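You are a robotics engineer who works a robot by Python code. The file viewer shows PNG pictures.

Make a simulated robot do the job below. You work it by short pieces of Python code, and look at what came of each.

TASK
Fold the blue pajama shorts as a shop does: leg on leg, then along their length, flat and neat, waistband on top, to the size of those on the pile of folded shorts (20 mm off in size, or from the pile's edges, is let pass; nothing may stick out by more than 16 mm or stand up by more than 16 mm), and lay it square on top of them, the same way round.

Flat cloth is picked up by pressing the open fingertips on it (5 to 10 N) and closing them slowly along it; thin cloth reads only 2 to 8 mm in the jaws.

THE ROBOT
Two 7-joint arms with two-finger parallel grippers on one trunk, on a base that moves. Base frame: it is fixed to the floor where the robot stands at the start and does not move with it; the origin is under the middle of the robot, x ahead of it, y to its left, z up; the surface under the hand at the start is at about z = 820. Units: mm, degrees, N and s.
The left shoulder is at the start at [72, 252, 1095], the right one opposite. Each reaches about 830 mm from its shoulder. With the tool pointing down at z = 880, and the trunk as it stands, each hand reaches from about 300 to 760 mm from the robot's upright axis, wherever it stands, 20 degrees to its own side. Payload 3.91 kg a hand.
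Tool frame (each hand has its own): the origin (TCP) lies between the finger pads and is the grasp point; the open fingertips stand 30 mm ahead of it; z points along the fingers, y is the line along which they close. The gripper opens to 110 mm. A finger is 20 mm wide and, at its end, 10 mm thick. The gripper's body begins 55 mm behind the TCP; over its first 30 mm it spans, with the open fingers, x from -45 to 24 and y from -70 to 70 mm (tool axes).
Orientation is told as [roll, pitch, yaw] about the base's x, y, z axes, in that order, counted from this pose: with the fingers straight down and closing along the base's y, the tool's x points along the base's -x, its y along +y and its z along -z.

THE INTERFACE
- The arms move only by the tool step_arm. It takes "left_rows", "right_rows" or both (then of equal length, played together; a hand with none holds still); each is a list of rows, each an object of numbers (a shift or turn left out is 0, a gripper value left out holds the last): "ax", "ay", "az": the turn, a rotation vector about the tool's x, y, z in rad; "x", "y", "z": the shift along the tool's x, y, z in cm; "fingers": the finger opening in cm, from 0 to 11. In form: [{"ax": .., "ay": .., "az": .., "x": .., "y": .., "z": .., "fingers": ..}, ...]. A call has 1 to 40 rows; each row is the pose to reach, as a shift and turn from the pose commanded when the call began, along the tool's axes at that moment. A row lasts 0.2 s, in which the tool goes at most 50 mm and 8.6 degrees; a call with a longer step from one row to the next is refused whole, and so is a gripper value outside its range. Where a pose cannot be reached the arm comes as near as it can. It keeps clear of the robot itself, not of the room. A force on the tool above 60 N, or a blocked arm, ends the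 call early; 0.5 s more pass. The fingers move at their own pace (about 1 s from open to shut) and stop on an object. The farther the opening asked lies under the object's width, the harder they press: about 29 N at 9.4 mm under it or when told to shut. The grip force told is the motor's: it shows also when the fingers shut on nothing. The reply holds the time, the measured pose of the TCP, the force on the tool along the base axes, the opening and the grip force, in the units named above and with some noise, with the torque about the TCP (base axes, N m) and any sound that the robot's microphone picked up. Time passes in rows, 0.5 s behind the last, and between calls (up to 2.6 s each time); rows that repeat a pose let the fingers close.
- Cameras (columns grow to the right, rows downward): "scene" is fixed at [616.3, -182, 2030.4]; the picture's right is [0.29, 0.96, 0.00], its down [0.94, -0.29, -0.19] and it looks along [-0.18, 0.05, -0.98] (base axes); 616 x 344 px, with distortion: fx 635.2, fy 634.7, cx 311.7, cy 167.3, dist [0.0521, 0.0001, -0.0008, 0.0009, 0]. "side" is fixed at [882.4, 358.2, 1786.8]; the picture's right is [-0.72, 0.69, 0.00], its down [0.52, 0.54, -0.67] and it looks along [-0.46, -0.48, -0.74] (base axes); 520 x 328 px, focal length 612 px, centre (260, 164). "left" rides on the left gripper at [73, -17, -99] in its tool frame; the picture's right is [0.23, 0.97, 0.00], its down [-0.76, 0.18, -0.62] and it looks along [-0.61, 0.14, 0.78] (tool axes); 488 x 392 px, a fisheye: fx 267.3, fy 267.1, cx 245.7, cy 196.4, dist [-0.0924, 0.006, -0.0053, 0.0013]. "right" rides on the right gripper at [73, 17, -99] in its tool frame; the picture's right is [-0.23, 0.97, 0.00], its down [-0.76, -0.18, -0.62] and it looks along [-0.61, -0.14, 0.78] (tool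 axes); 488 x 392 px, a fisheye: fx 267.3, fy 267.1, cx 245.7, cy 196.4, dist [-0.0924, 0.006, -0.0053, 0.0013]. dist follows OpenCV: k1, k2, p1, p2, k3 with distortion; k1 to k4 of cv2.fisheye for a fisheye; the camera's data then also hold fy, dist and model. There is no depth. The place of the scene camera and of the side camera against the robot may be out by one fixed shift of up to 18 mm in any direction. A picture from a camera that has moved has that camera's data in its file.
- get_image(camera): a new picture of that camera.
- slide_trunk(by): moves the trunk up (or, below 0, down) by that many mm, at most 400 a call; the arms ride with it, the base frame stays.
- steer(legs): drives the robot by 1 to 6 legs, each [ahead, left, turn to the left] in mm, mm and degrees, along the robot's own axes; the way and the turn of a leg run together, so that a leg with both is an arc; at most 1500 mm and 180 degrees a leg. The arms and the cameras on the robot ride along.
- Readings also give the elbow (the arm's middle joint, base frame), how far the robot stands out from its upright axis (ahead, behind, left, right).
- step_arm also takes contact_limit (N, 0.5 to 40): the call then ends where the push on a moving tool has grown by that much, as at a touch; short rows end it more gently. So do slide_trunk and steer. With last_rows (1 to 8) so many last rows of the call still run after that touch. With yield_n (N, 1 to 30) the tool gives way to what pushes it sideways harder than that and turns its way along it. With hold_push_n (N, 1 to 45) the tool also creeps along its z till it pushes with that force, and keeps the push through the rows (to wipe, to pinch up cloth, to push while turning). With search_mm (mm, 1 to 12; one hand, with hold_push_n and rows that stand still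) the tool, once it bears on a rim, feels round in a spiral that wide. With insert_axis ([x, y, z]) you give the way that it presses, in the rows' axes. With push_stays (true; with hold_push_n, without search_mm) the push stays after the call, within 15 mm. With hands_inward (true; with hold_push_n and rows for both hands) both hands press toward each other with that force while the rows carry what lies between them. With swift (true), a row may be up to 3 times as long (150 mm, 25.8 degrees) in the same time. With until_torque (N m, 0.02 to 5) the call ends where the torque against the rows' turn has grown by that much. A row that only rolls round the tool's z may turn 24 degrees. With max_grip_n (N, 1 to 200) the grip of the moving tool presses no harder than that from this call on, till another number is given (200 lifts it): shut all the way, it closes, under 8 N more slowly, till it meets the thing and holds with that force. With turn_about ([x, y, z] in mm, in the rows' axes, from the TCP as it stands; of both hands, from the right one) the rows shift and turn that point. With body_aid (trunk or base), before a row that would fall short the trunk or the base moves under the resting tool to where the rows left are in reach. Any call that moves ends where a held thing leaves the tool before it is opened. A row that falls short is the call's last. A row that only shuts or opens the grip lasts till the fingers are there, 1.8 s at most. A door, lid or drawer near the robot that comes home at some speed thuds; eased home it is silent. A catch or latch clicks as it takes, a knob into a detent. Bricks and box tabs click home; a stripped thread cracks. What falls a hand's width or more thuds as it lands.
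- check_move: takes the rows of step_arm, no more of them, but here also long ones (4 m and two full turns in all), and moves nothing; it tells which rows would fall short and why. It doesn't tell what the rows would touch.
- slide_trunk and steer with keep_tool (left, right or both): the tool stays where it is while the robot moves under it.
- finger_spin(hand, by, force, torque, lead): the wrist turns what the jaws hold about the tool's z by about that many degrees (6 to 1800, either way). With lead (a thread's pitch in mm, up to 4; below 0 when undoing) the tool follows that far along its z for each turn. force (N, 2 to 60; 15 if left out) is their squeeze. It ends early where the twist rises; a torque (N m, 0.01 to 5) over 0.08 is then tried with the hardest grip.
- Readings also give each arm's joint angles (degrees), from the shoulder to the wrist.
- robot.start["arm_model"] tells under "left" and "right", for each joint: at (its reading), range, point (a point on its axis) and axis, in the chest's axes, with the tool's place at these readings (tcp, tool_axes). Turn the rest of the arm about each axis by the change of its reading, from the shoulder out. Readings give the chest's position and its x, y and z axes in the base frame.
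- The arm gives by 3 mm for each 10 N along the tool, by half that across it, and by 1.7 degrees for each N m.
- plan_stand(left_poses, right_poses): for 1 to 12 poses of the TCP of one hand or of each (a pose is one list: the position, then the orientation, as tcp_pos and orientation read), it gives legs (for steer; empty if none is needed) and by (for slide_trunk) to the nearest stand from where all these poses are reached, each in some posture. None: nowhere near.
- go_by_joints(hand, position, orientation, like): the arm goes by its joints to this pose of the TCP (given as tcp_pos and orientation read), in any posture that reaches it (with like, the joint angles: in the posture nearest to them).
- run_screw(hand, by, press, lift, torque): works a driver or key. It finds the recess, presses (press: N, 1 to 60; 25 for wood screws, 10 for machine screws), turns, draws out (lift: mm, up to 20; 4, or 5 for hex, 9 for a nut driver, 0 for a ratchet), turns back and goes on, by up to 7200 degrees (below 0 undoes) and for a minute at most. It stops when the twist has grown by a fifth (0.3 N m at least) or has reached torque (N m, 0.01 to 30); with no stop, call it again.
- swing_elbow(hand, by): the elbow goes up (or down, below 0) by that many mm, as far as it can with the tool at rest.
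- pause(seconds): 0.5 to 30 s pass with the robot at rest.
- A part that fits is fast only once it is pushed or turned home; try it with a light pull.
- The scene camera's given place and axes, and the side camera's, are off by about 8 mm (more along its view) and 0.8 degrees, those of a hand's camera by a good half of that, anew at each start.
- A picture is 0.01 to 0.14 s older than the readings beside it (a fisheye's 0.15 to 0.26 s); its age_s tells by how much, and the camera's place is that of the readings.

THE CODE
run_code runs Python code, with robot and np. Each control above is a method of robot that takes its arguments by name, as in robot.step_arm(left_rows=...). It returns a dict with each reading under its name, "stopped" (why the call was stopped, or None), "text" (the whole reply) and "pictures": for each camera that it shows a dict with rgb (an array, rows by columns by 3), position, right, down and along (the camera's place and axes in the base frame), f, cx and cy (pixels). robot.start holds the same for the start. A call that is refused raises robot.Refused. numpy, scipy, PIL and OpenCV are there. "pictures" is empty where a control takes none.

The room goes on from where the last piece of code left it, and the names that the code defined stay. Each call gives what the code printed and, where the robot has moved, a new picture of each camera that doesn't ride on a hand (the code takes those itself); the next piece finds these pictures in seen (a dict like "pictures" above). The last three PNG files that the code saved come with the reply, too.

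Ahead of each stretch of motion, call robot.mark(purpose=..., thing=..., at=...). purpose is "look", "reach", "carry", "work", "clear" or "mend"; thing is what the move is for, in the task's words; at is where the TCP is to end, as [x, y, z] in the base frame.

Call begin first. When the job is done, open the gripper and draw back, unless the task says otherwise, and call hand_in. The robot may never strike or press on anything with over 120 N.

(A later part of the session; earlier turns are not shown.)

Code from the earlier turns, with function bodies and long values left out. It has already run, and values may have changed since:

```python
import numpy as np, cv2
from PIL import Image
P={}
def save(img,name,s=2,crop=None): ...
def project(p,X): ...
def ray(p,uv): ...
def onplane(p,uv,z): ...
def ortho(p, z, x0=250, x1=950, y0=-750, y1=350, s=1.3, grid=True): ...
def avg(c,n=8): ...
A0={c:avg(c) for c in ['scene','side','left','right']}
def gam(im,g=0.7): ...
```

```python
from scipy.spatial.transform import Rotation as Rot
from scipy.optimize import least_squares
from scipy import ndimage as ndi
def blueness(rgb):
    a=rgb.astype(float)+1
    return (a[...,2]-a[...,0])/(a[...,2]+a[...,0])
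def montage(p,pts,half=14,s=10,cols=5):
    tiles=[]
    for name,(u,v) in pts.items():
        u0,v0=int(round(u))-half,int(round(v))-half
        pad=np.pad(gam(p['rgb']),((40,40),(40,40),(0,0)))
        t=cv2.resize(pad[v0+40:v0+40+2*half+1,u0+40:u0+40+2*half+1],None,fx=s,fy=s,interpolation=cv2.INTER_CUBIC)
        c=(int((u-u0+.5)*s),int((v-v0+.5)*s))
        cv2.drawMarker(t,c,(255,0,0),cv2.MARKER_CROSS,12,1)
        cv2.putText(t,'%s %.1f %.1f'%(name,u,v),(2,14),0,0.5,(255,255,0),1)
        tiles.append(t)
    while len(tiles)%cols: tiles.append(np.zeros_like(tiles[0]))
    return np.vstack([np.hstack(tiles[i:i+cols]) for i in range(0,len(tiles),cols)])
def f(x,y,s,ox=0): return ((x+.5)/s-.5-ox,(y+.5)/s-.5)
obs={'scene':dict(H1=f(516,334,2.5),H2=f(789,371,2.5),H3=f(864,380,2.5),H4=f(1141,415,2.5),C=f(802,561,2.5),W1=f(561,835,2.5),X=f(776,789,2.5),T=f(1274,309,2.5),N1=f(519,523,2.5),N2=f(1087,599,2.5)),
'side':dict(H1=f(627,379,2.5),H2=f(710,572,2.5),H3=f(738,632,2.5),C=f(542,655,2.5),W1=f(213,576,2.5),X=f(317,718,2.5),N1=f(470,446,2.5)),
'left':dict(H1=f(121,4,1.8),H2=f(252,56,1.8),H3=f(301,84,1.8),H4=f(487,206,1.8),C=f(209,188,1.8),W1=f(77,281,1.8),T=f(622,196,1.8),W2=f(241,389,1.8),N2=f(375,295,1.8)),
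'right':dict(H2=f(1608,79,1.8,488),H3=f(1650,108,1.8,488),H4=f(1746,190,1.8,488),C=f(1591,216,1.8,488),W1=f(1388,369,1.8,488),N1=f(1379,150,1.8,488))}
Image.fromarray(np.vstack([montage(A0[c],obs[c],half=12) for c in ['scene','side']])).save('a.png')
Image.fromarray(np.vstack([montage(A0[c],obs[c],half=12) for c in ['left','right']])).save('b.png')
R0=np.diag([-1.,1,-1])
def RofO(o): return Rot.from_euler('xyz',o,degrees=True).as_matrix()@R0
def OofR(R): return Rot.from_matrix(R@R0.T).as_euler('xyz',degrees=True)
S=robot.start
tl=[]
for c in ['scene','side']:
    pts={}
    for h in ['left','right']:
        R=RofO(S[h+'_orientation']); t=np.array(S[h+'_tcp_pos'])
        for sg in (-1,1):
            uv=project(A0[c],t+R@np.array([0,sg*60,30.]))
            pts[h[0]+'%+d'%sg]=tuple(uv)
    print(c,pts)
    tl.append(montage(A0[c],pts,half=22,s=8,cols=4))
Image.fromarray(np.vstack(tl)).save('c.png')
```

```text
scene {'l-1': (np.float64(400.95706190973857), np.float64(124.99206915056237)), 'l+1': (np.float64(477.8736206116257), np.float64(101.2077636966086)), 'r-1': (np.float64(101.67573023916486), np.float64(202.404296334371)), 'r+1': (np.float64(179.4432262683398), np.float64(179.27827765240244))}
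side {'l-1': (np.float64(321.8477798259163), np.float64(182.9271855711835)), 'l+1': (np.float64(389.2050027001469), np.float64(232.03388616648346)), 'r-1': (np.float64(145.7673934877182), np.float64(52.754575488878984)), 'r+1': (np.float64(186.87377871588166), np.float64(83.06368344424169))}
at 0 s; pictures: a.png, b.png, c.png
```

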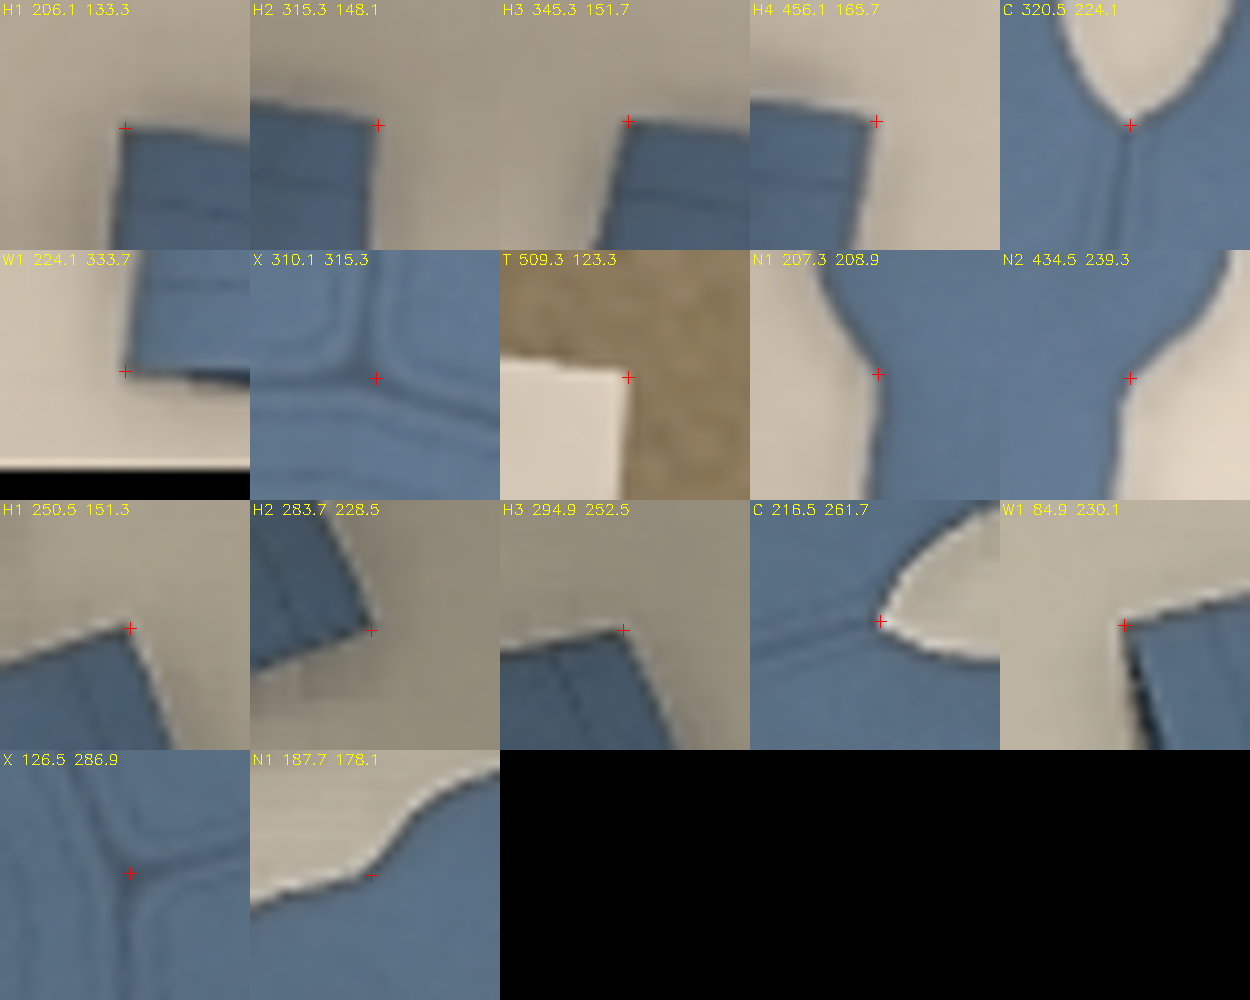

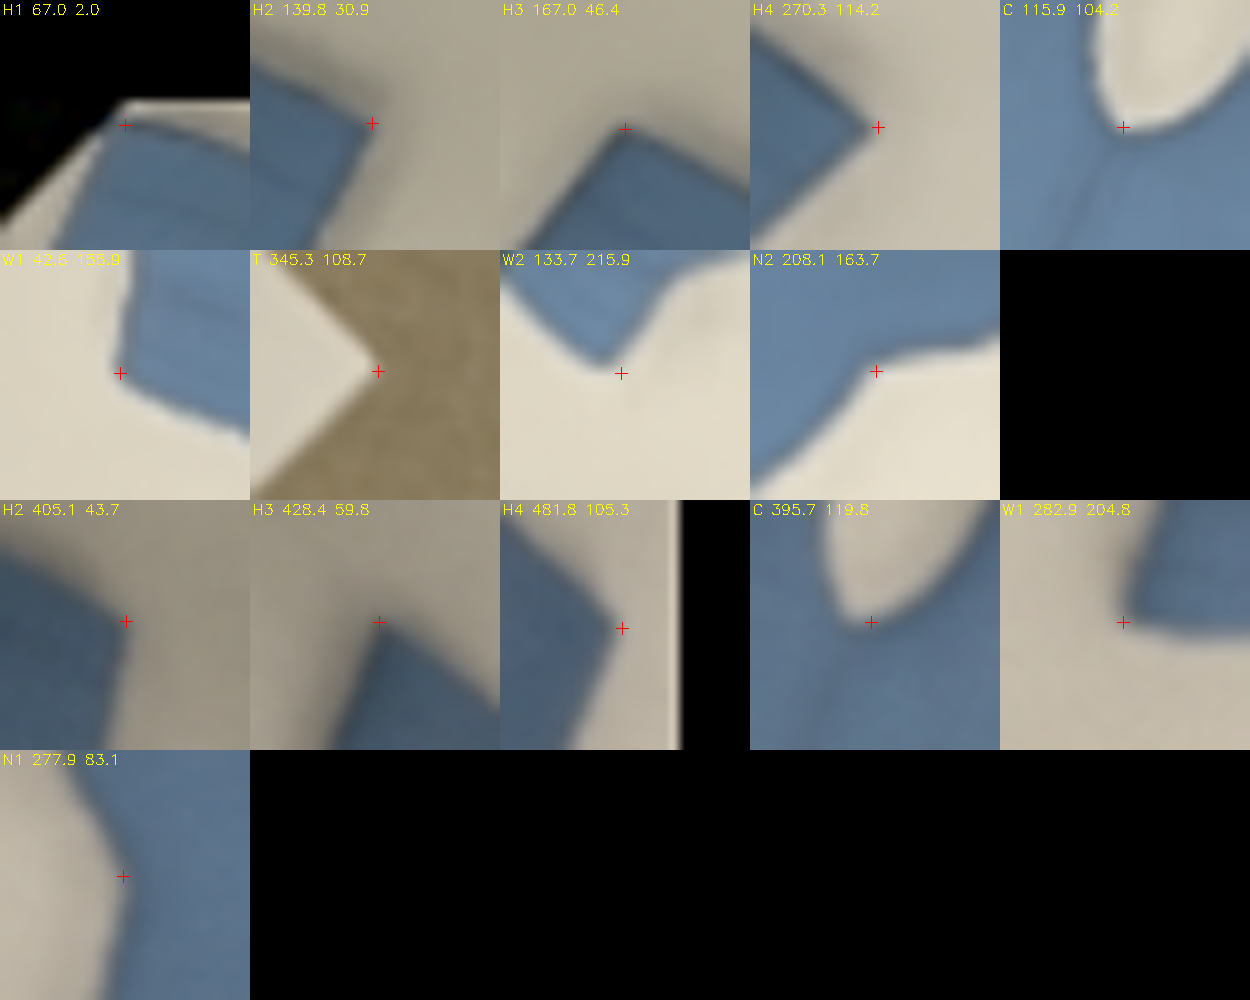

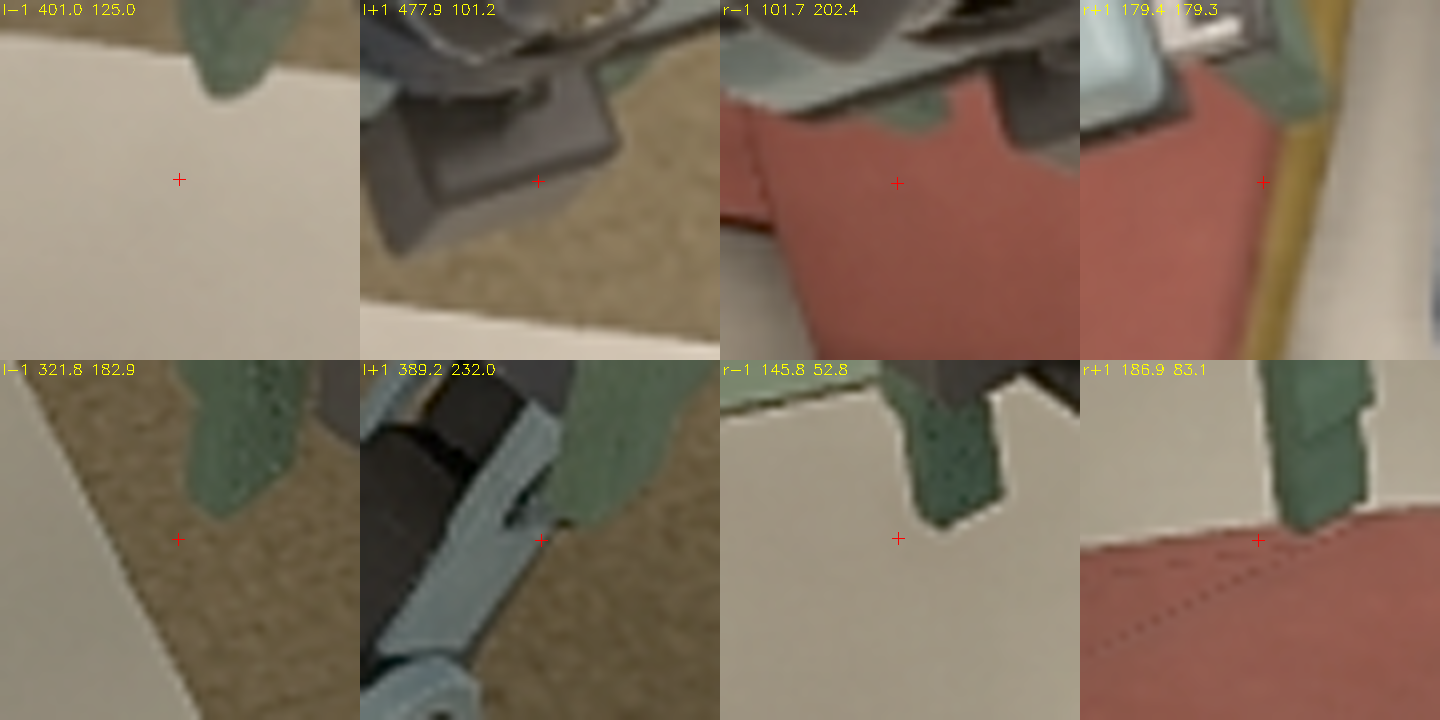

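```python
obs['scene']['T']=(509.5,122.9); obs['scene']['X']=(309.5,315.1)
obs['left']['W2']=(132.0,215.5); obs['left']['C']=(115.6,104.5); obs['left']['H1']=(66.5,1.3); obs['right']['C']=(394.5,120.2);obs['side']['N1']=(187.3,177.9)
def tile_uv(u,v,px,py,half=22,s=8): return (int(round(u))-half+px/s-.5,int(round(v))-half+py/s-.5)
def tp(h,loc,S=S): return np.array(S[h+'_tcp_pos'])+RofO(S[h+'_orientation'])@np.array(loc,float)
fing=[('scene','right',tp('right',[-10,60,30]),tile_uv(179.4,179.3,1306-1080,115)),
('scene','right',tp('right',[-10,-60,30]),tile_uv(101.7,202.4,932-720,128)),
('scene','left',tp('left',[-10,-60,30]),tile_uv(401.0,125.0,224,96)),
('side','right',tp('right',[0,-60,30]),tile_uv(145.8,52.8,960-720,503-360)),
('side','right',tp('right',[0,60,30]),tile_uv(186.9,83.1,1322-1080,507-360)),
('side','left',tp('left',[0,-60,30]),tile_uv(321.8,182.9,242,479-360))]
def adj(p,d):
    q=dict(p); Rm=Rot.from_rotvec(np.radians(d[3:6])).as_matrix()
    q['position']=np.array(p['position'])+d[:3]
    for k in('right','down','along'): q[k]=Rm@np.array(p[k])
    return q
names=sorted({n for c in obs for n in obs[c]}); cams=['scene','side','left','right']
X0=np.array([onplane(A0[[c for c in cams if n in obs[c]][0]],obs[[c for c in cams if n in obs[c]][0]][n],820)[0] for n in names])
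def res(x,verbose=False):
    D=x[:24].reshape(4,6); sh=x[24:27]; off={'left':x[27:30],'right':x[30:33]}; zt=x[33]; X=x[34:].reshape(-1,3)
    r=[]; Q={}
    for i,c in enumerate(cams):
        d=D[i].copy()
        d[:3]+= sh if i<2 else off[c]
        Q[c]=adj(A0[c],d)
        r+=list(D[i,:3]/(6 if i<2 else 3))+list(D[i,3:]/(0.55 if i<2 else .35))
        for n,uv in obs[c].items():
            e=project(Q[c],X[names.index(n)])-uv; r+=list(e/(0.4 if i<2 else 0.6))
            if verbose: print(c,n,e.round(1))
    for c,h,Xf,uv in fing:
        e=project(Q[c],Xf+off[h])-uv; r+=list(e/1.2)
        if verbose: print(c,h,e.round(1))
    r+=list(sh/9)+list(off['left']/2.2)+list(off['right']/2.2)+[(zt-820)/4]
    for n,Xi in zip(names,X): r.append((Xi[2]-zt-(0 if n=='T' else 3))/(0.2 if n=='T' else 1.5))
    return (Q if verbose else np.array(r))
sol=least_squares(res,np.r_[np.zeros(33),820,X0.ravel()])
Q=res(sol.x,True); print(sol.cost); print(sol.x[:24].reshape(4,6).round(2),sol.x[24:34].round(1))
PT=dict(zip(names,sol.x[34:].reshape(-1,3)))
for n in names: print(n,PT[n].round(1))
```

```text
scene H1 [-0.  -0.1]
scene H2 [-0.4 -0.2]
scene H3 [0.1 0.1]
scene H4 [0.1 0. ]
scene C [ 0.1 -0.1]
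scene W1 [ 0.1 -0.1]
scene X [-0.1 -0.2]
scene T [0.1 0.1]
scene N1 [0.1 0.3]
scene N2 [-0.1  0.2]
side H1 [-0.3  0.3]
side H2 [ 0.3 -0.1]
side H3 [-0. -0.]
side C [ 0.1 -0.2]
side W1 [-0.2  0.1]
side X [-0.1  0.2]
side N1 [ 0.2 -0.4]
left H1 [-0.  -0.5]
left H2 [0.3 0.7]
left H3 [-0.1 -0.3]
left H4 [0.1 0.2]
left C [-0.2  0.7]
left W1 [-0.6 -0.5]
left T [-0.1 -0.3]
left W2 [-0.  0.]
left N2 [ 0.4 -0.3]
right H2 [0.2 0.6]
right H3 [ 0.2 -0.1]
right H4 [-0.6 -0.4]
right C [-0.1  0.2]
right W1 [ 0.  -0.3]
right N1 [0.2 0. ]
scene right [-0.3  0.9]
scene right [ 0.7 -0.3]
scene left [0.3 0. ]
side right [0.6 0.4]
side right [ 0.  -0.1]
side left [-0.1  0.4]
18.382047436429836
[[ 4.27 -3.35 -5.52 -0.59 -0.09 -0.05]
 [ 1.31  4.11  4.23 -0.03 -0.03  0.47]
 [-1.49  1.85 -0.27 -0.02  0.14 -0.33]
 [ 3.35  2.8  -3.89 -0.19  0.04 -0.09]] [ 1.26e+01  1.70e+00 -2.90e+00 -1.70e+00 -1.00e-01  4.00e-01  9.00e-01
 -0.00e+00 -8.00e-01  8.22e+02]
C [ 526.2 -145.1  823.1]
H1 [ 293.2 -305.   826. ]
H2 [ 382.7 -112.2  823.8]
H3 [407.6 -58.5 824.9]
H4 [496.  134.6 826.1]
N1 [ 436.4 -342.   823.7]
N2 [616.4  49.3 825.9]
T [446.3 261.1 822. ]
W1 [ 665.7 -372.1  826. ]
W2 [ 793.8 -111.3  825. ]
X [ 679.7 -214.1  825.6]
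at 0 s; pictures: none, as the robot has not moved
```

```python
DC={'scene':np.r_[sol.x[0:3]+sol.x[24:27],sol.x[3:6]],'side':np.r_[sol.x[6:9]+sol.x[24:27],sol.x[9:12]]}
# hand camera corrections kept in the camera's own axes
HC={}
for i,h in ((2,'left'),(3,'right')):
    B=np.array([A0[h]['right'],A0[h]['down'],A0[h]['along']])
    HC[h]=(B@sol.x[6*i:6*i+3],B@sol.x[6*i+3:6*i+6])
def cal(c,p):
    if c in DC: return adj(p,DC[c])
    B=np.array([p['right'],p['down'],p['along']])
    return adj(p,np.r_[B.T@HC[c][0],B.T@HC[c][1]])
O=(PT['H1']+PT['H4'])[:2]/2
V=(PT['H4']-PT['H1'])[:2]; V/=np.linalg.norm(V); U=np.array([V[1],-V[0]])
TH=np.degrees(np.arctan2(U[1],U[0])); print(O,U,V,TH)
def W(u,v,z): return np.array([*(O+u*U+v*V),z])
def uv_(X): X=np.asarray(X); return np.stack([(X[...,:2]-O)@U,(X[...,:2]-O)@V,X[...,2]],-1)
for n in names: print(n,uv_(PT[n]).round(1))
def orthoT(p,z,u0=-150,u1=500,v0=-620,v1=340,s=1.5,grid=50,g=0.8):
    # picture: down=+u, right=+v
    us=np.arange(u0,u1,1/s); vs=np.arange(v0,v1,1/s)
    Vv,Uu=np.meshgrid(vs,us)
    X=np.stack([O[0]+Uu*U[0]+Vv*V[0],O[1]+Uu*U[1]+Vv*V[1],np.full_like(Uu,z)],-1)
    m=project(p,X).astype(np.float32)
    im=gam(cv2.remap(np.ascontiguousarray(p['rgb']),m[...,0],m[...,1],cv2.INTER_CUBIC),g)
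    if grid:
        ov=im.copy()
        xs=range(int(np.ceil(u0/grid)*grid),int(u1),grid); ys=range(int(np.ceil(v0/grid)*grid),int(v1),grid)
        for x in xs: cv2.line(ov,(0,int((x-u0)*s)),(im.shape[1],int((x-u0)*s)),(255,255,255),1)
        for y in ys: cv2.line(ov,(int((y-v0)*s),0),(int((y-v0)*s),im.shape[0]),(255,255,255),1)
        im=cv2.addWeighted(ov,0.22,im,0.78,0)
        for x in xs: cv2.putText(im,str(x),(2,int((x-u0)*s)+4),0,0.4,(255,255,0),1)
        for y in ys: cv2.putText(im,str(y),(int((y-v0)*s)-15,12),0,0.4,(255,255,0),1)
    return im
Image.fromarray(orthoT(Q['scene'],824)).save('a.png')
Image.fromarray(orthoT(Q['side'],824)).save('b.png')
# pile corners by triangulation
def g(x,y,s,c): return (c[0]+(x+.5)/s-.5,c[1]+(y+.5)/s-.5)
cs,cr,cd=(40,115),(70,0),(110,65)
pile={'red_waistL':dict(scene=g(886,984,7,cs),right=g(938,822,6,cr),side=g(232,890,9,cd)),
'red_waistR':dict(scene=g(349,887,7,cs),right=g(410,736,6,cr),side=g(146,469,9,cd)),
'red_hemA':dict(scene=g(124,612,7,cs),right=g(183,494,6,cr),side=g(341,238,9,cd)),
'red_hemB':dict(scene=g(80,551,7,cs),right=g(143,440,6,cr),side=g(388,191,9,cd)),
'red_foldL':dict(scene=g(1022,203,7,cs),right=g(1124,25,6,cr),side=g(1106,665,9,cd)),
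'yel_waistL':dict(scene=g(895,1028,7,cs),side=g(200,952,9,cd)),
'yel_foldL':dict(scene=g(1064,260,7,cs),right=g(1156,78,6,cr),side=g(1078,752,9,cd)),
'yel_waistR':dict(scene=g(368,908,7,cs),side=g(137,522,9,cd))}
def tri(d,Q=Q):
    r=least_squares(lambda X:np.concatenate([project(Q[c],X)-d[c] for c in d]),[400,-400,840.]); return r.x,r.fun
PP={}
for n,d in pile.items():
    X,e=tri(d); PP[n]=uv_(X); print(n,X.round(1),PP[n].round(1),e.round(1))
print('foldR',uv_(onplane(Q['side'],g(905,126,9,cd),845)))
```

```text
[394.5863147 -85.1864287] [ 0.90807239 -0.41881326] [0.41881326 0.90807239] -24.759686012920785
C [1.446e+02 8.000e-01 8.231e+02]
H1 [   0.  -242.1  826. ]
H2 [ 6.000e-01 -2.950e+01  8.238e+02]
H3 [6.000e-01 2.970e+01 8.249e+02]
H4 [  0.  242.1 826.1]
N1 [ 145.5 -215.7  823.7]
N2 [145.1 215.  825.9]
T [-98.  336.2 822. ]
W1 [ 366.4 -147.   826. ]
W2 [373.5 143.5 825. ]
X [312.9   2.4 825.6]
red_waistL [ 498.8 -435.3  840. ] [ 241.3 -274.3  840. ] [-0.3  0.1  0.3 -0.1 -0.1 -0. ]
red_waistR [ 433.5 -561.2  844.4] [ 234.7 -416.   844.4] [ 0.4  0.1 -0.4 -0.1 -0.  -0.1]
red_hemA [ 343.5 -603.3  838.1] [ 170.6 -491.9  838.1] [ 0.4  0.2 -0.6 -0.   0.2  0.2]
red_hemB [ 322.9 -611.4  836. ] [ 155.3 -507.9  836. ] [ 0.4 -0.1 -0.7  0.1  0.1  0.4]
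red_foldL [ 307.4 -345.4  846.6] [  29.8 -272.8  846.6] [ 0.   0.1  0.  -0.1  0.  -0. ]
yel_waistL [ 508.6 -439.1  822.6] [ 251.8 -273.6  822.6] [ 0.  -0.1 -0.1  0. ]
yel_foldL [ 321.8 -340.6  830.5] [  40.9 -262.5  830.5] [ 0.1  0.1  0.  -0.1 -0.1 -0. ]
yel_waistR [ 437.2 -564.3  826.4] [ 239.3 -417.2  826.4] [-0.   0.1  0.2 -0. ]
foldR [[  21.9265532  -480.75407965  845.        ]]
at 0 s; pictures: a.png, b.png
```

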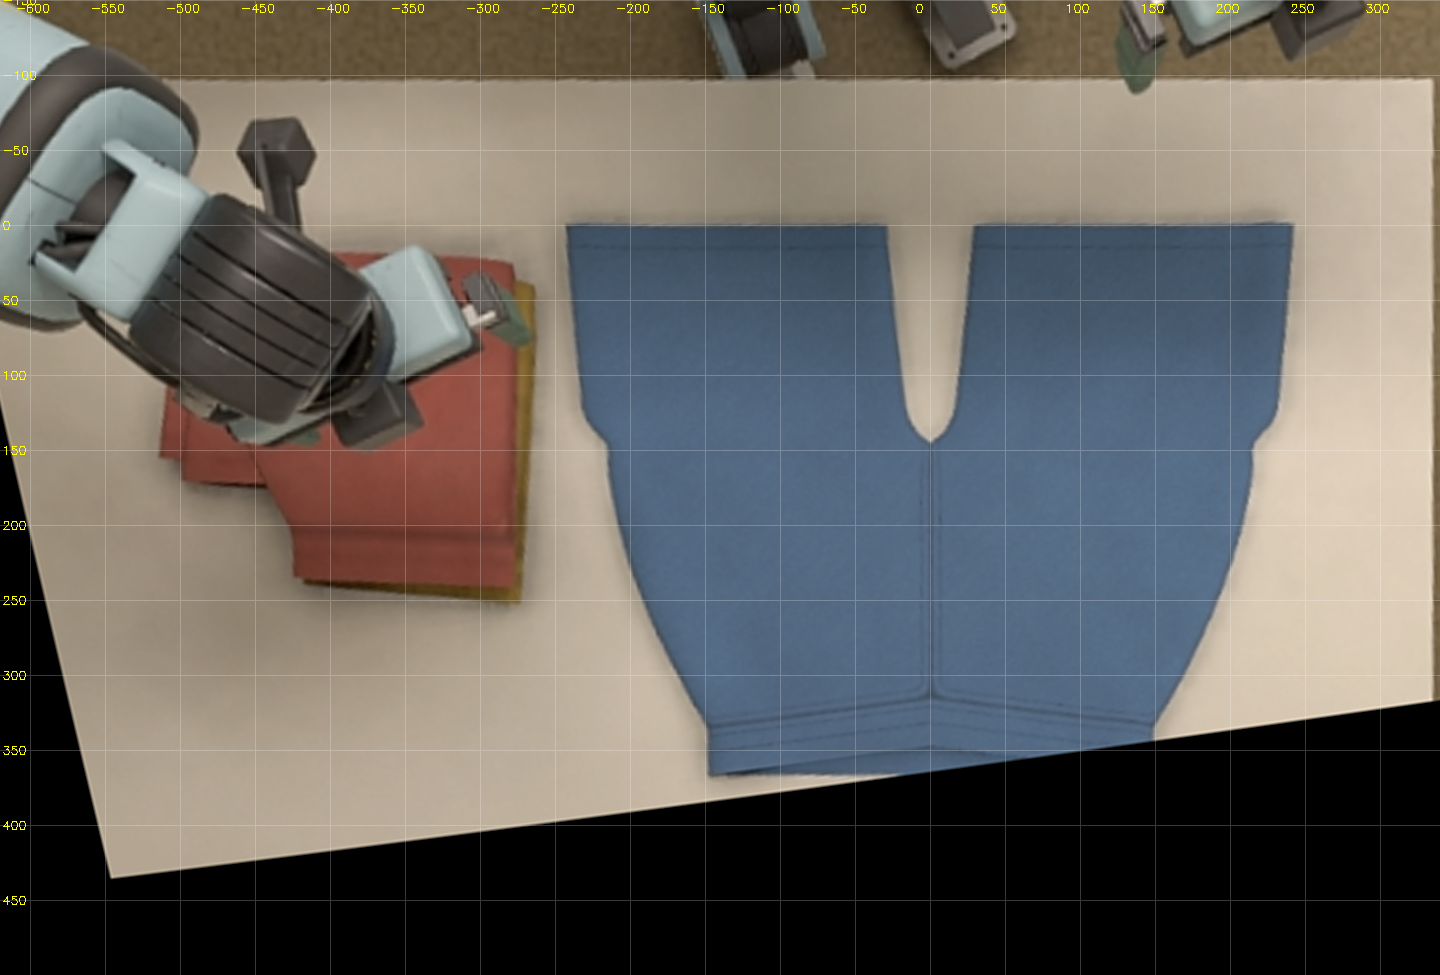

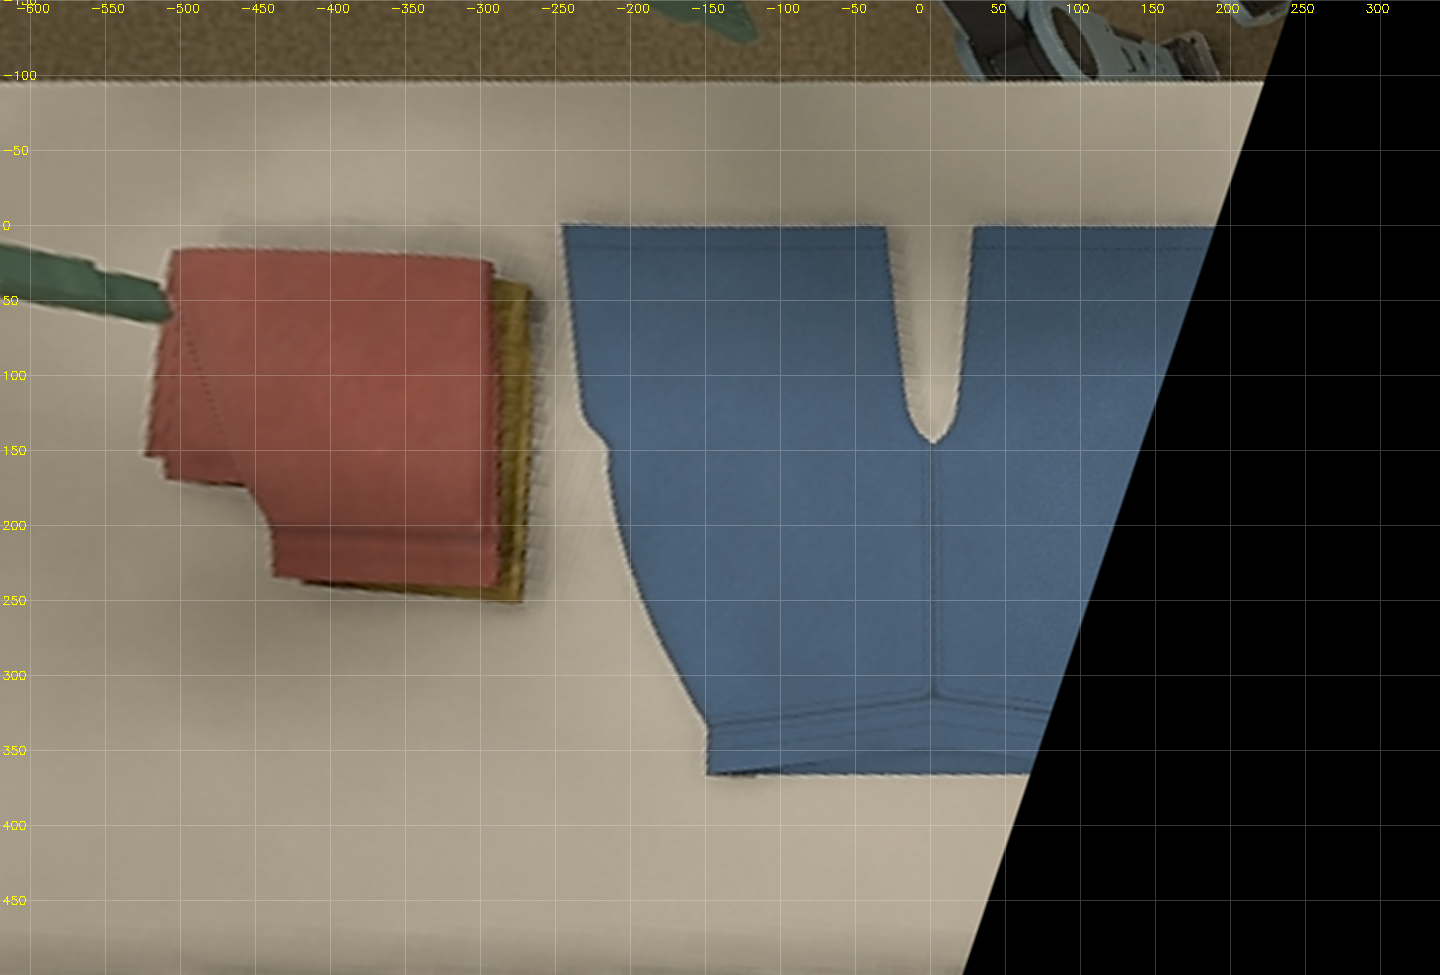

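```python
AM=S['arm_model']
def rodr(a,t):
    K=np.array([[0,-a[2],a[1]],[a[2],0,-a[0]],[-a[1],a[0],0]]); return np.eye(3)+np.sin(t)*K+(1-np.cos(t))*K@K
MD={h:dict(at=np.array(AM[h]['at']),pt=np.array(AM[h]['point']),ax=np.array(AM[h]['axis'])/np.linalg.norm(AM[h]['axis'],axis=1,keepdims=True),tcp=np.array(AM[h]['tcp']),R=np.array(AM[h]['tool_axes']).T,rg=np.array(AM[h]['range'])) for h in AM}
def fk(h,q):
    m=MD[h]; R=np.eye(3); t=np.zeros(3); pts=[]; axs=[]
    for i in range(7):
        p=R@m['pt'][i]+t; a=R@m['ax'][i]; pts.append(p); axs.append(a)
        Ri=rodr(a,np.radians(q[i]-m['at'][i])); R=Ri@R; t=Ri@(t-p)+p
    return R@m['tcp']+t,R@m['R'],np.array(pts),np.array(axs)
CP=np.array(S['chest position']); CR=np.array(S['chest axes']).T
for h in AM:
    p,R,pts,_=fk(h,MD[h]['at']); print(CP+CR@p,OofR(CR@R),CP+CR@pts[3], np.linalg.norm(pts[3]-pts[1]),np.linalg.norm(pts[5]-pts[3]),np.linalg.norm(p-pts[5]))
def Rz(d): return Rot.from_euler('z',d,degrees=True).as_matrix()
U3=np.r_[U,0]; V3=np.r_[V,0]
def RT(yaw=0,lean_v=0,lean_u=0):
    # yaw relative to table; lean_v>0: wrist leans to +v; lean_u>0: wrist leans to +u
    return rodr(V3,np.radians(lean_u))@rodr(U3,np.radians(-lean_v))@Rz(TH+yaw)@R0
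def pose(u,v,z,**k):
    R=RT(**k); return list(W(u,v,z)-30*R[:,2])+list(OofR(R))
print(RT(lean_v=30)[:,2]@V3, RT(lean_u=30)[:,2]@U3)
print('robot uv',uv_(np.array([0,0,0.])))
for nm,near,far in (('L near','left','right'),('R near','right','left')):
    ps={near:[pose(25,220,822),pose(25,0,1020),pose(25,-205,830,lean_v=-25)],far:[pose(340,128,822),pose(340,0,930),pose(340,-112,830,lean_v=-25)]}
    r=robot.plan_stand(left_poses=ps['left'],right_poses=ps['right']); print(nm,r['text'])
print(uv_(onplane(Q['scene'],[(345,70),(283,92),(350,97)],20)),uv_(onplane(Q['side'],[(380,300),(437,312)],20)))
```

```text
[ 427.67404   73.      1149.46417] [0.12588246 0.01224738 0.48862226] [ 332.74996  358.9     1273.95583] 334.12288158699937 308.70299642212734 190.02528779086217
[ 402.57446 -386.2     1110.61503] [ 0.29070999 -0.53954706  0.02831151] [ 128.50811 -529.8     1271.70278] 334.21419778339754 308.67209138501653 190.02515622937926
-0.5 -0.5
robot uv [-393.99014152  -87.90253562    0.        ]
L near legs: None
by: None
R near legs: None
by: None
[[-445.14461825    6.8377456    20.        ]
 [-343.90984213 -184.92945807   20.        ]
 [-355.81499203   34.62130064   20.        ]] [[-418.2078829  -202.43084115   20.        ]
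 [-571.37403945 -105.38164283   20.        ]]
at 0 s; pictures: scene, side
```

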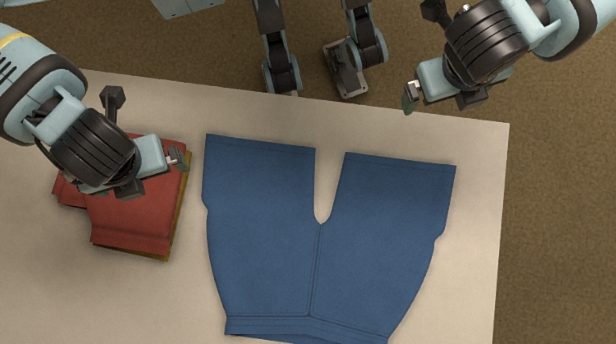

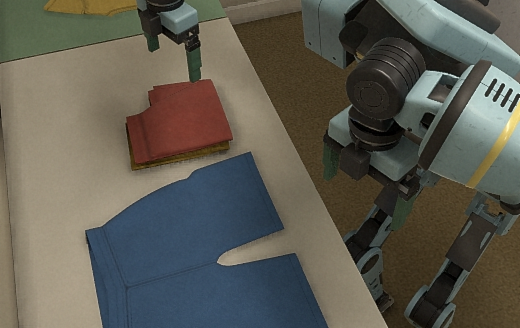

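```python
import time
def ik(h,p,R,q0,it=60,center=0.02):
    m=MD[h]; q=np.array(q0,float); lo,hi=m['rg'][:,0]+3,m['rg'][:,1]-3
    for k in range(it):
        pp,RR,pts,axs=fk(h,q)
        e=np.r_[(p-pp)/200,Rot.from_matrix(R@RR.T).as_rotvec()]
        if np.linalg.norm(e)<2e-3: break
        J=np.vstack([np.cross(axs,pp-pts).T/200,axs.T])
        act=np.ones(7)
        for _ in range(3):
            Ja=J*act; dq=Ja.T@np.linalg.solve(Ja@Ja.T+0.003*np.eye(6),e)
            bad=((q>=hi-1e-6)&(dq>0))|((q<=lo+1e-6)&(dq<0))
            if not bad.any(): break
            act[bad]=0
        dq=np.degrees(dq); dq*=min(1,15/max(1e-9,abs(dq).max()))
        q=np.clip(q+dq,lo,hi)
    return q,np.linalg.norm(e)
def chest(stand,cp=CP,cr=CR):
    u,v,hd=stand; Rb=Rz(TH+hd); return W(u,v,0)+Rb@cp,Rb@cr
def tochest(ch,ps):
    return ch[1].T@(np.array(ps[:3])-ch[0]),ch[1].T@RofO(ps[3:])
for nm,near,far in (('L near','left','right'),('R near','right','left')):
    ps={near:[pose(25,220,822),pose(25,0,1020),pose(25,-205,830,lean_v=-25)],far:[pose(340,128,822),pose(340,0,930),pose(340,-112,830,lean_v=-25)]}
    for h in ps:
        r=robot.plan_stand(**{h+'_poses':ps[h]}); print(nm,h,r['text'].replace('\n',' '))
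    for i in range(3):
        r=robot.plan_stand(left_poses=[ps['left'][i]],right_poses=[ps['right'][i]]); print(nm,i,r['text'].replace('\n',' '))
ps={'left':[pose(150,-25,826,yaw=-90),pose(245,-296,1090,yaw=-90),pose(35,-296,850,yaw=-90,lean_u=-40)],'right':[pose(150,-190,826,yaw=90),pose(245,-461,1090,yaw=90),pose(35,-461,850,yaw=90,lean_u=-40)]}
r=robot.plan_stand(left_poses=ps['left'],right_poses=ps['right']); print(r['text'])
```

```text
L near left legs: [[0.0, -225.0, 0.0]] by: 0.0
L near right legs: [[150.0, 0.0, 0.0], [0.0, 0.0, 15.0]] by: 0.0
L near 0 legs: [[150.0, 0.0, 0.0], [0.0, 0.0, 15.0]] by: 0.0
L near 1 legs: [[150.0, 0.0, 0.0]] by: 100.0
L near 2 legs: [[150.0, -300.0, 0.0]] by: 100.0
R near right legs: [[0.0, 75.0, 0.0]] by: 0.0
R near left legs: [[75.0, -225.0, 0.0], [0.0, 0.0, -30.0]] by: 0.0
R near 0 legs: [[525.0, 525.0, 0.0], [0.0, 0.0, -90.0]] by: -200.0
R near 1 legs: [[150.0, -75.0, 0.0], [0.0, 0.0, -30.0]] by: 100.0
R near 2 legs: [[75.0, -225.0, 0.0], [0.0, 0.0, -30.0]] by: 0.0
legs: [[0.0, -225.0, 0.0], [0.0, 0.0, -30.0]]
by: 100.0
at 0 s; pictures: scene, side
```

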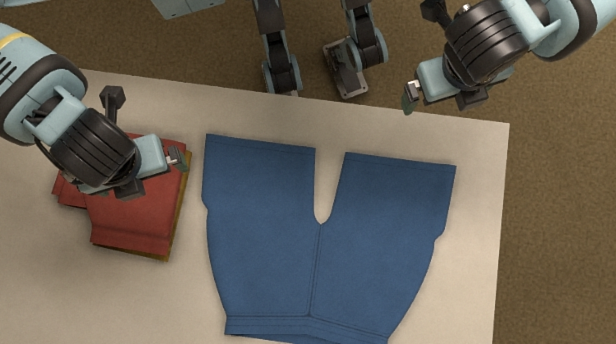

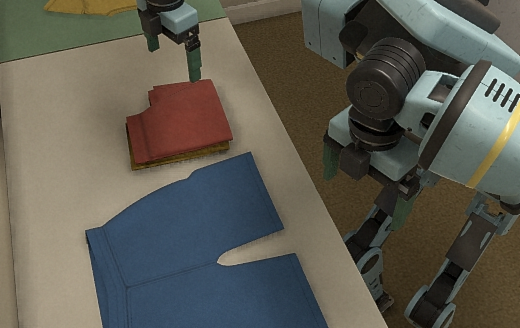

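```python
def segd(a,b,c,d,n=7):
    # min distance between segment arrays (broadcast), sampled on first segment
    best=None
    for t in np.linspace(0,1,n):
        p=a+(b-a)*t; e=d-c; s=np.clip(((p-c)*e).sum(-1)/np.maximum((e*e).sum(-1),1e-9),0,1)
        dd=np.linalg.norm(p-c-s[...,None]*e,axis=-1); best=dd if best is None else np.minimum(best,dd)
    return best
def armset(h,ch,ps):
    sh=ch[0]+ch[1]@MD[h]['pt'][1]; R=RofO(ps[3:]); p=np.array(ps[:3]); w=p-190*R[:,2]
    d=np.linalg.norm(w-sh); 
    if d>640: return None,d
    n=(w-sh)/d; a=(334**2-309**2+d*d)/(2*d); r=np.sqrt(max(0,334**2-a*a))
    up=np.array([0,0,1.])-n[2]*n; up/=np.linalg.norm(up); out=np.cross(up,n)*(1 if h=='left' else -1)
    ph=np.radians(np.arange(0,121,15)); el=sh+a*n+r*(np.cos(ph)[:,None]*up+np.sin(ph)[:,None]*out)
    fa=(w-el)/309; ok=(np.degrees(np.arccos(fa@R[:,2]))<108)&(el[:,2]>930)
    el=el[ok]
    if not len(el): return None,d
    N=len(el); T=lambda x:np.tile(x,(N,1))
    return [(T(sh),el,58),(el,T(w),55),(T(w),T(p-70*R[:,2]),62)],d
def clear(ch,pl,pr):
    L,dl=armset('left',ch,pl); Rr,dr=armset('right',ch,pr)
    if L is None or Rr is None: return -999,dl,dr
    m=1e9
    for a,b,r in L:
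        for c,d,r2 in Rr: m=np.minimum(m,segd(a[:,None],b[:,None],c[None],d[None])-r-r2)
    t0=ch[0]+ch[1]@[0,0,0.]; t1=ch[0]+ch[1]@[0,0,-280.]
    for a,b,r in L[1:]: m=np.minimum(m,(segd(a,b,t0[None],t1[None])-r-135)[:,None])
    for a,b,r in Rr[1:]: m=np.minimum(m,(segd(a,b,t0[None],t1[None])-r-135)[None])
    return m.max(),dl,dr
near=[pose(25,220,822),pose(25,0,1015),pose(25,-110,945,lean_v=-10),pose(25,-205,830,lean_v=-25)]
far=[pose(335,128,822),pose(335,0,925),pose(335,-60,885,lean_v=-10),pose(335,-112,830,lean_v=-25)]
for nm in('Lnear','Rnear'):
  for u in (-330,-300,-270,-240):
    out=[]
    for v in range(-250,251,25):
        for hd in range(-50,51,5):
            ch=chest((u,v,hd))
            rr=[clear(ch,*( (a,b) if nm=='Lnear' else (b,a))) for a,b in zip(near,far)]
            c=min(r[0] for r in rr); d=max(max(r[1:]) for r in rr)
            if c>-999: out.append((min(c,(630-d)*2),v,hd,round(d),[round(r[0]) for r in rr]))
    out.sort(reverse=True); print(nm,u,out[:3])
```

```text
Lnear -330 [(np.float64(1.937898000700443), -225, 50, 629, [197, 165, 89, 3]), (np.float64(-1.9802948859797027), -175, 45, 615, [199, 148, 70, -2]), (np.float64(-2.4454399047248927), -200, 50, 611, [199, 154, 72, -2])]
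Lnear -300 [(np.float64(7.873293301473041), -125, 30, 626, [195, 98, 75, 9]), (np.float64(6.565161197276808), -100, 30, 609, [199, 90, 58, 7]), (np.float64(4.296257895490939), -150, 35, 621, [199, 108, 77, 4])]
Lnear -270 [(np.float64(16.844620282234246), -50, 15, 622, [161, 48, 56, 17]), (np.float64(10.864826522589482), -75, 20, 616, [177, 53, 60, 11]), (np.float64(5.102094625175511), -100, 25, 610, [193, 61, 56, 5])]
Lnear -240 [(np.float64(17.377743133341482), -50, 10, 621, [144, 18, 35, 18]), (np.float64(15.224621568752042), 25, 0, 618, [97, 15, 30, 24]), (np.float64(15.143646546626485), -25, 10, 605, [126, 15, 46, 16])]
Rnear -330 [(np.float64(4.38831249614185), 75, -40, 622, [4, 119, 162, 191]), (np.float64(2.204920189120031), 50, -35, 628, [2, 114, 150, 185]), (np.float64(-0.8707812234611509), 100, -45, 618, [-1, 120, 176, 196])]
Rnear -300 [(np.float64(10.589044038379484), 0, -25, 618, [11, 80, 101, 190]), (np.float64(7.227045715752979), 25, -30, 611, [7, 81, 111, 196]), (np.float64(6.742712661953931), -25, -20, 624, [7, 80, 92, 182])]
Rnear -270 [(np.float64(12.373215470953312), -25, -20, 602, [12, 51, 64, 161]), (np.float64(11.8900692157913), -25, -15, 624, [18, 49, 64, 163]), (np.float64(11.576058353710351), -50, -15, 609, [12, 54, 56, 147])]
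Rnear -240 [(np.float64(21.564619178758335), -75, -5, 614, [29, 29, 22, 115]), (np.float64(18.621243567681717), -50, -10, 607, [19, 23, 28, 129]), (np.float64(16.8757464288598), -100, 0, 620, [34, 36, 17, 101])]
at 0 s; pictures: none, as the robot has not moved
```

```python
near=[pose(40,234,822),pose(46,110,960,lean_v=-5),pose(46,0,1040,lean_v=-15),pose(46,-120,960,lean_v=-25),pose(46,-232,832,lean_v=-32)]
far=[pose(335,147,822),pose(320,70,915,lean_v=-5),pose(320,0,965,lean_v=-15),pose(320,-78,915,lean_v=-25),pose(320,-150,832,lean_v=-32)]
s4L=[pose(150,-20,826),pose(150,-20,1080),pose(245,-292,1085,lean_u=-15),pose(130,-292,960,lean_u=-30),pose(40,-292,855,lean_u=-40)]
s4R=[pose(150,-195,826),pose(150,-195,1080),pose(240,-467,1085,lean_u=-15),pose(125,-467,960,lean_u=-30),pose(35,-467,855,lean_u=-40)]
def mind(ch,pl,pr):
    return min(np.linalg.norm(np.array(p[:3])-190*RofO(p[3:])[:,2]-(ch[0]+ch[1]@MD[h]['pt'][1])) for h,p in(('left',pl),('right',pr)))
def search(pairs,us,vs=range(-425,251,25),hs=range(-45,46,5),top=3):
    for u in us:
        out=[]
        for v in vs:
            for hd in hs:
                ch=chest((u,v,hd)); rr=[]
                for a,b in pairs:
                    r=clear(ch,a,b); rr.append(r)
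                    if r[0]==-999: break
                c=min(r[0] for r in rr)
                if c>-999:
                    d=max(max(r[1:]) for r in rr); dm=min(mind(ch,a,b) for a,b in pairs)
                    out.append((round(float(min(c,(630-d)*2,(dm-230)))),v,hd,round(d),round(dm),[round(r[0]) for r in rr]))
        out.sort(reverse=True); print('  ',u,out[:top])
print('Lnear first'); search(list(zip(near[:3],far[:3])),(-330,-300))
print('Lnear second'); search(list(zip(near[2:],far[2:])),(-330,-300))
print('Rnear first'); search(list(zip(far[:3],near[:3])),(-330,-300))
print('Rnear second'); search(list(zip(far[2:],near[2:])),(-330,-300))
print('step4'); search(list(zip(s4L,s4R)),(-450,-420,-390,-360))
```

```text
Lnear first
   -330 [(100, -100, 45, 577, 462, [184, 153, 100]), (96, 0, 30, 582, 437, [183, 139, 100]), (96, -25, 35, 574, 459, [184, 143, 96])]
   -300 [(109, -125, 45, 572, 445, [184, 153, 109]), (106, -100, 40, 577, 453, [184, 148, 110]), (105, -25, 30, 573, 407, [182, 117, 105])]
Lnear second
   -330 [(58, -350, 45, 601, 477, [143, 131, 59]), (49, -325, 40, 605, 485, [139, 132, 58]), (48, -250, 30, 601, 471, [133, 119, 48])]
   -300 [(63, -375, 45, 599, 463, [149, 131, 70]), (55, -350, 40, 602, 469, [146, 127, 68]), (54, -350, 45, 580, 451, [151, 120, 54])]
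Rnear first
   -330 [(40, 225, -45, 593, 485, [40, 132, 127]), (39, 250, -45, 611, 496, [54, 133, 119]), (38, 200, -40, 598, 493, [38, 127, 120])]
   -300 [(53, 250, -45, 590, 470, [53, 131, 135]), (51, 225, -40, 594, 473, [51, 121, 132]), (47, 200, -35, 599, 460, [47, 113, 126])]
Rnear second
   -330 [(73, 0, -45, 582, 467, [73, 150, 159]), (71, -25, -40, 587, 476, [71, 147, 159]), (69, -50, -35, 593, 471, [69, 142, 159])]
   -300 [(85, 25, -45, 578, 451, [85, 149, 159]), (84, 0, -40, 582, 458, [84, 137, 159]), (81, -25, -35, 587, 441, [81, 127, 159])]
step4
   -450 []
   -420 [(-7, -275, 0, 633, 259, [51, 51, 51, 51, 51]), (-10, -225, -5, 635, 274, [51, 51, 51, 51, 51]), (-17, -200, -10, 638, 295, [51, 51, 51, 51, 51])]
   -390 [(34, -200, -10, 613, 266, [51, 51, 51, 51, 51]), (33, -150, -15, 613, 294, [51, 51, 51, 51, 51]), (26, -175, -10, 617, 268, [51, 51, 51, 51, 51])]
   -360 [(51, -125, -20, 603, 293, [51, 51, 51, 51, 51]), (47, -100, -20, 607, 301, [51, 51, 51, 51, 51]), (46, -150, -20, 607, 287, [51, 51, 51, 51, 51])]
at 0 s; pictures: none, as the robot has not moved
```

```python
for ln,lf in ((-32,-32),(-20,-32),(-20,-20),(0,-30)):
    near=[pose(40,234,822),pose(46,110,960,lean_v=ln*.15),pose(46,0,1040,lean_v=ln*.45),pose(46,-120,960,lean_v=ln*.8),pose(46,-232,832,lean_v=ln)]
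    far=[pose(335,147,822),pose(320,70,915,lean_v=lf*.15),pose(320,0,965,lean_v=lf*.45),pose(320,-78,915,lean_v=lf*.8),pose(320,-150,832,lean_v=lf)]
    print('lean',ln,lf,'Lnear'); search(list(zip(near,far)),(-330,-300,-280),vs=range(-250,100,20),hs=range(5,51,5),top=2)
print('Rnear'); search(list(zip(far,near)),(-330,-300,-280),vs=range(-100,250,20),hs=range(-50,0,5),top=2)
```

```text
lean -32 -32 Lnear
   -330 [(-59, -210, 50, 637, 421, [180, 153, 136, 48, -59]), (-61, -190, 45, 640, 431, [172, 153, 142, 52, -61])]
   -300 [(-19, -210, 45, 634, 405, [182, 153, 145, 54, -19]), (-22, -230, 50, 627, 395, [184, 153, 144, 50, -22])]
   -280 [(-8, -190, 40, 629, 397, [184, 153, 117, 51, -8]), (-9, -250, 50, 631, 380, [184, 153, 148, 57, -9])]
lean -20 -32 Lnear
   -330 [(-12, -210, 50, 632, 421, [180, 154, 145, 71, -12]), (-18, -190, 45, 639, 431, [172, 154, 151, 76, -7])]
   -300 [(2, -110, 30, 629, 417, [178, 154, 111, 68, 2]), (2, -170, 40, 627, 413, [184, 154, 132, 73, 2])]
   -280 [(10, -90, 25, 623, 371, [181, 127, 86, 64, 10]), (5, -110, 30, 615, 398, [184, 138, 92, 60, 5])]
lean -20 -20 Lnear
   -330 [(-12, -210, 50, 632, 425, [180, 153, 145, 70, -12]), (-18, -190, 45, 639, 435, [172, 153, 149, 72, -7])]
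   -300 [(5, -170, 40, 627, 417, [184, 153, 132, 67, 5]), (2, -110, 30, 629, 417, [178, 153, 111, 59, 2])]
   -280 [(10, -90, 25, 623, 371, [181, 127, 86, 55, 10]), (7, -110, 30, 615, 398, [184, 138, 92, 53, 7])]
lean 0 -30 Lnear
   -330 [(25, -190, 50, 617, 419, [184, 155, 152, 90, 25]), (22, -130, 40, 619, 439, [182, 155, 152, 92, 26])]
   -300 [(23, -90, 30, 615, 413, [183, 148, 110, 91, 23]), (22, -190, 45, 619, 402, [184, 155, 148, 96, 27])]
   -280 [(23, -110, 30, 615, 398, [184, 142, 96, 84, 23]), (23, -230, 50, 615, 376, [184, 155, 151, 95, 23])]
Rnear
   -330 [(-43, 100, -50, 627, 433, [-43, 26, 102, 132, 112]), (-43, 80, -45, 633, 443, [-43, 28, 102, 126, 102])]
   -300 [(-7, 100, -45, 629, 417, [-7, 33, 115, 137, 116]), (-12, 80, -40, 636, 429, [-1, 37, 113, 133, 103])]
   -280 [(-4, 60, -35, 631, 416, [-4, 33, 88, 121, 112]), (-4, 20, -30, 623, 392, [-4, 23, 84, 104, 114])]
at 0 s; pictures: none, as the robot has not moved
```

```python
from scipy.spatial.transform import Slerp
def interp(p0,p1,n):
    sl=Slerp([0,1],Rot.from_matrix([RofO(p0[3:]),RofO(p1[3:])]))
    return [list(np.array(p0[:3])*(1-t)+np.array(p1[:3])*t)+list(OofR(sl(t).as_matrix())) for t in np.linspace(0,1,n+1)[1:]]
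def run(h,q,ch,poses,lab):
    p,R,_,_=fk(h,q); cur=list(ch[0]+ch[1]@p)+list(OofR(ch[1]@R))
    for ps in poses:
        em=0
        for w in interp(cur,ps,12):
            q,e=ik(h,*tochest(ch,w),q); em=max(em,e)
        cur=ps; el=uv_(ch[0]+ch[1]@fk(h,q)[2][3])
        print(' ',lab,h,q.round(0),'err %.3f'%em,'elbow',el.round(0))
    return q
S1=(-310,200,-40); S2=(-340,-115,-22)
for yl,yr in ((-90,90),(90,-90)):
    print('yaw',yl,yr)
    near=[pose(40,234,822,yaw=yr),pose(46,0,1040,lean_v=-15,yaw=yr),pose(46,-232,832,lean_v=-32,yaw=yr)]
    far=[pose(335,147,822,yaw=yl),pose(320,0,965,lean_v=-15,yaw=yl),pose(320,-150,832,lean_v=-32,yaw=yl)]
    for h,ps,s4 in(('left',far,[pose(150,-20,826,yaw=yl),pose(245,-292,1085,lean_u=-15,yaw=yl),pose(40,-292,855,lean_u=-40,yaw=yl)]),('right',near,[pose(150,-195,826,yaw=yr),pose(240,-467,1085,lean_u=-15,yaw=yr),pose(35,-467,855,lean_u=-40,yaw=yr)])):
        q=run(h,MD[h]['at'],chest(S1),ps[:2],'S1')
        q=run(h,q,chest(S2),ps[1:]+s4,'S2')
```

```text
yaw -90 90
  S1 left [ 151.   50. -144.  108.  -92.   57. -169.] err 0.278 elbow [ 222.  401. 1191.]
  S1 left [ 135.   32. -101.   78.  -81.  102. -169.] err 0.402 elbow [ 225.  277. 1167.]
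  S2 left [ 156.   49. -126.  102.  -88.   92. -169.] err 0.704 elbow [  96.  234. 1221.]
  S2 left [ 136.   21. -126.   74.  -87.   91. -169.] err 0.731 elbow [ 146.   64. 1166.]
  S2 left [ 155.   46. -144.  130.  -94.   57. -169.] err 0.688 elbow [ 103.  225. 1215.]
  S2 left [ 150.   17. -100.   80.  -81.   90. -169.] err 0.403 elbow [ 114.   51. 1250.]
  S2 left [ 139.  -10. -115.  114. -108.   90. -123.] err 0.342 elbow [  78. -101. 1186.]
  S1 right [-63. 144.  93. 132.  75. -69.   1.] err 1.796 elbow [-308. -355. 1080.]
  S1 right [-39. 144.  93. 110. 113. -67. -35.] err 1.683 elbow [-322. -342. 1198.]
  S2 right [-33. 144.  93. 119.  98. -47.  13.] err 1.639 elbow [-195. -630. 1225.]
  S2 right [-63. 144.  79. 118. 100. -45. -37.] err 1.521 elbow [-167. -642. 1073.]
  S2 right [-63. 144.  84. 114.  87. -51. -36.] err 0.909 elbow [-167. -642. 1076.]
  S2 right [-31. 144.  76.  84. 105. -69. -59.] err 0.836 elbow [-196. -631. 1226.]
  S2 right [-63. 119.  77. 138.  40. -62. -21.] err 0.331 elbow [-299. -702. 1078.]
yaw 90 -90
  S1 left [ 137.   57. -123.   95.  -82.   71.  -15.] err 0.000 elbow [ 230.  420. 1139.]
  S1 left [ 141.   22. -117.   60.  -68.   98.  -18.] err 0.000 elbow [ 202.  228. 1197.]
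  S2 left [ 147.   40. -120.   81.  -76.   95.  -34.] err 0.001 elbow [ 124.  180. 1206.]
  S2 left [ 124.    3. -124.   42.  -78.   98.  -33.] err 0.000 elbow [ 128.  -40. 1103.]
  S2 left [ 141.   57. -124.  125.  -90.   70.   -4.] err 0.001 elbow [ 100.  266. 1151.]
  S2 left [ 152.    8. -106.   66.  -71.   90.  -13.] err 0.000 elbow [  94.    0. 1264.]
  S2 left [ 148.  -15. -121.  114. -101.   79.   60.] err 0.000 elbow [  45. -116. 1231.]
  S1 right [-57. 144.  74. 140.  58. -37. 169.] err 1.603 elbow [-308. -355. 1101.]
  S1 right [-46. 144. 100. 109. 109. -75. 149.] err 1.463 elbow [-315. -349. 1170.]
  S2 right [-49. 144. 100. 123. 105. -51. 169.] err 1.335 elbow [-172. -640. 1156.]
  S2 right [-63. 144.  79. 118. 100. -45. 143.] err 1.264 elbow [-167. -642. 1073.]
  S2 right [-63. 144.  84. 114.  87. -51. 144.] err 0.909 elbow [-167. -642. 1076.]
  S2 right [-31. 144.  76.  84. 105. -69. 121.] err 0.837 elbow [-196. -631. 1225.]
  S2 right [-63. 119.  77. 138.  40. -62. 159.] err 0.332 elbow [-299. -702. 1078.]
at 0 s; pictures: none, as the robot has not moved
```

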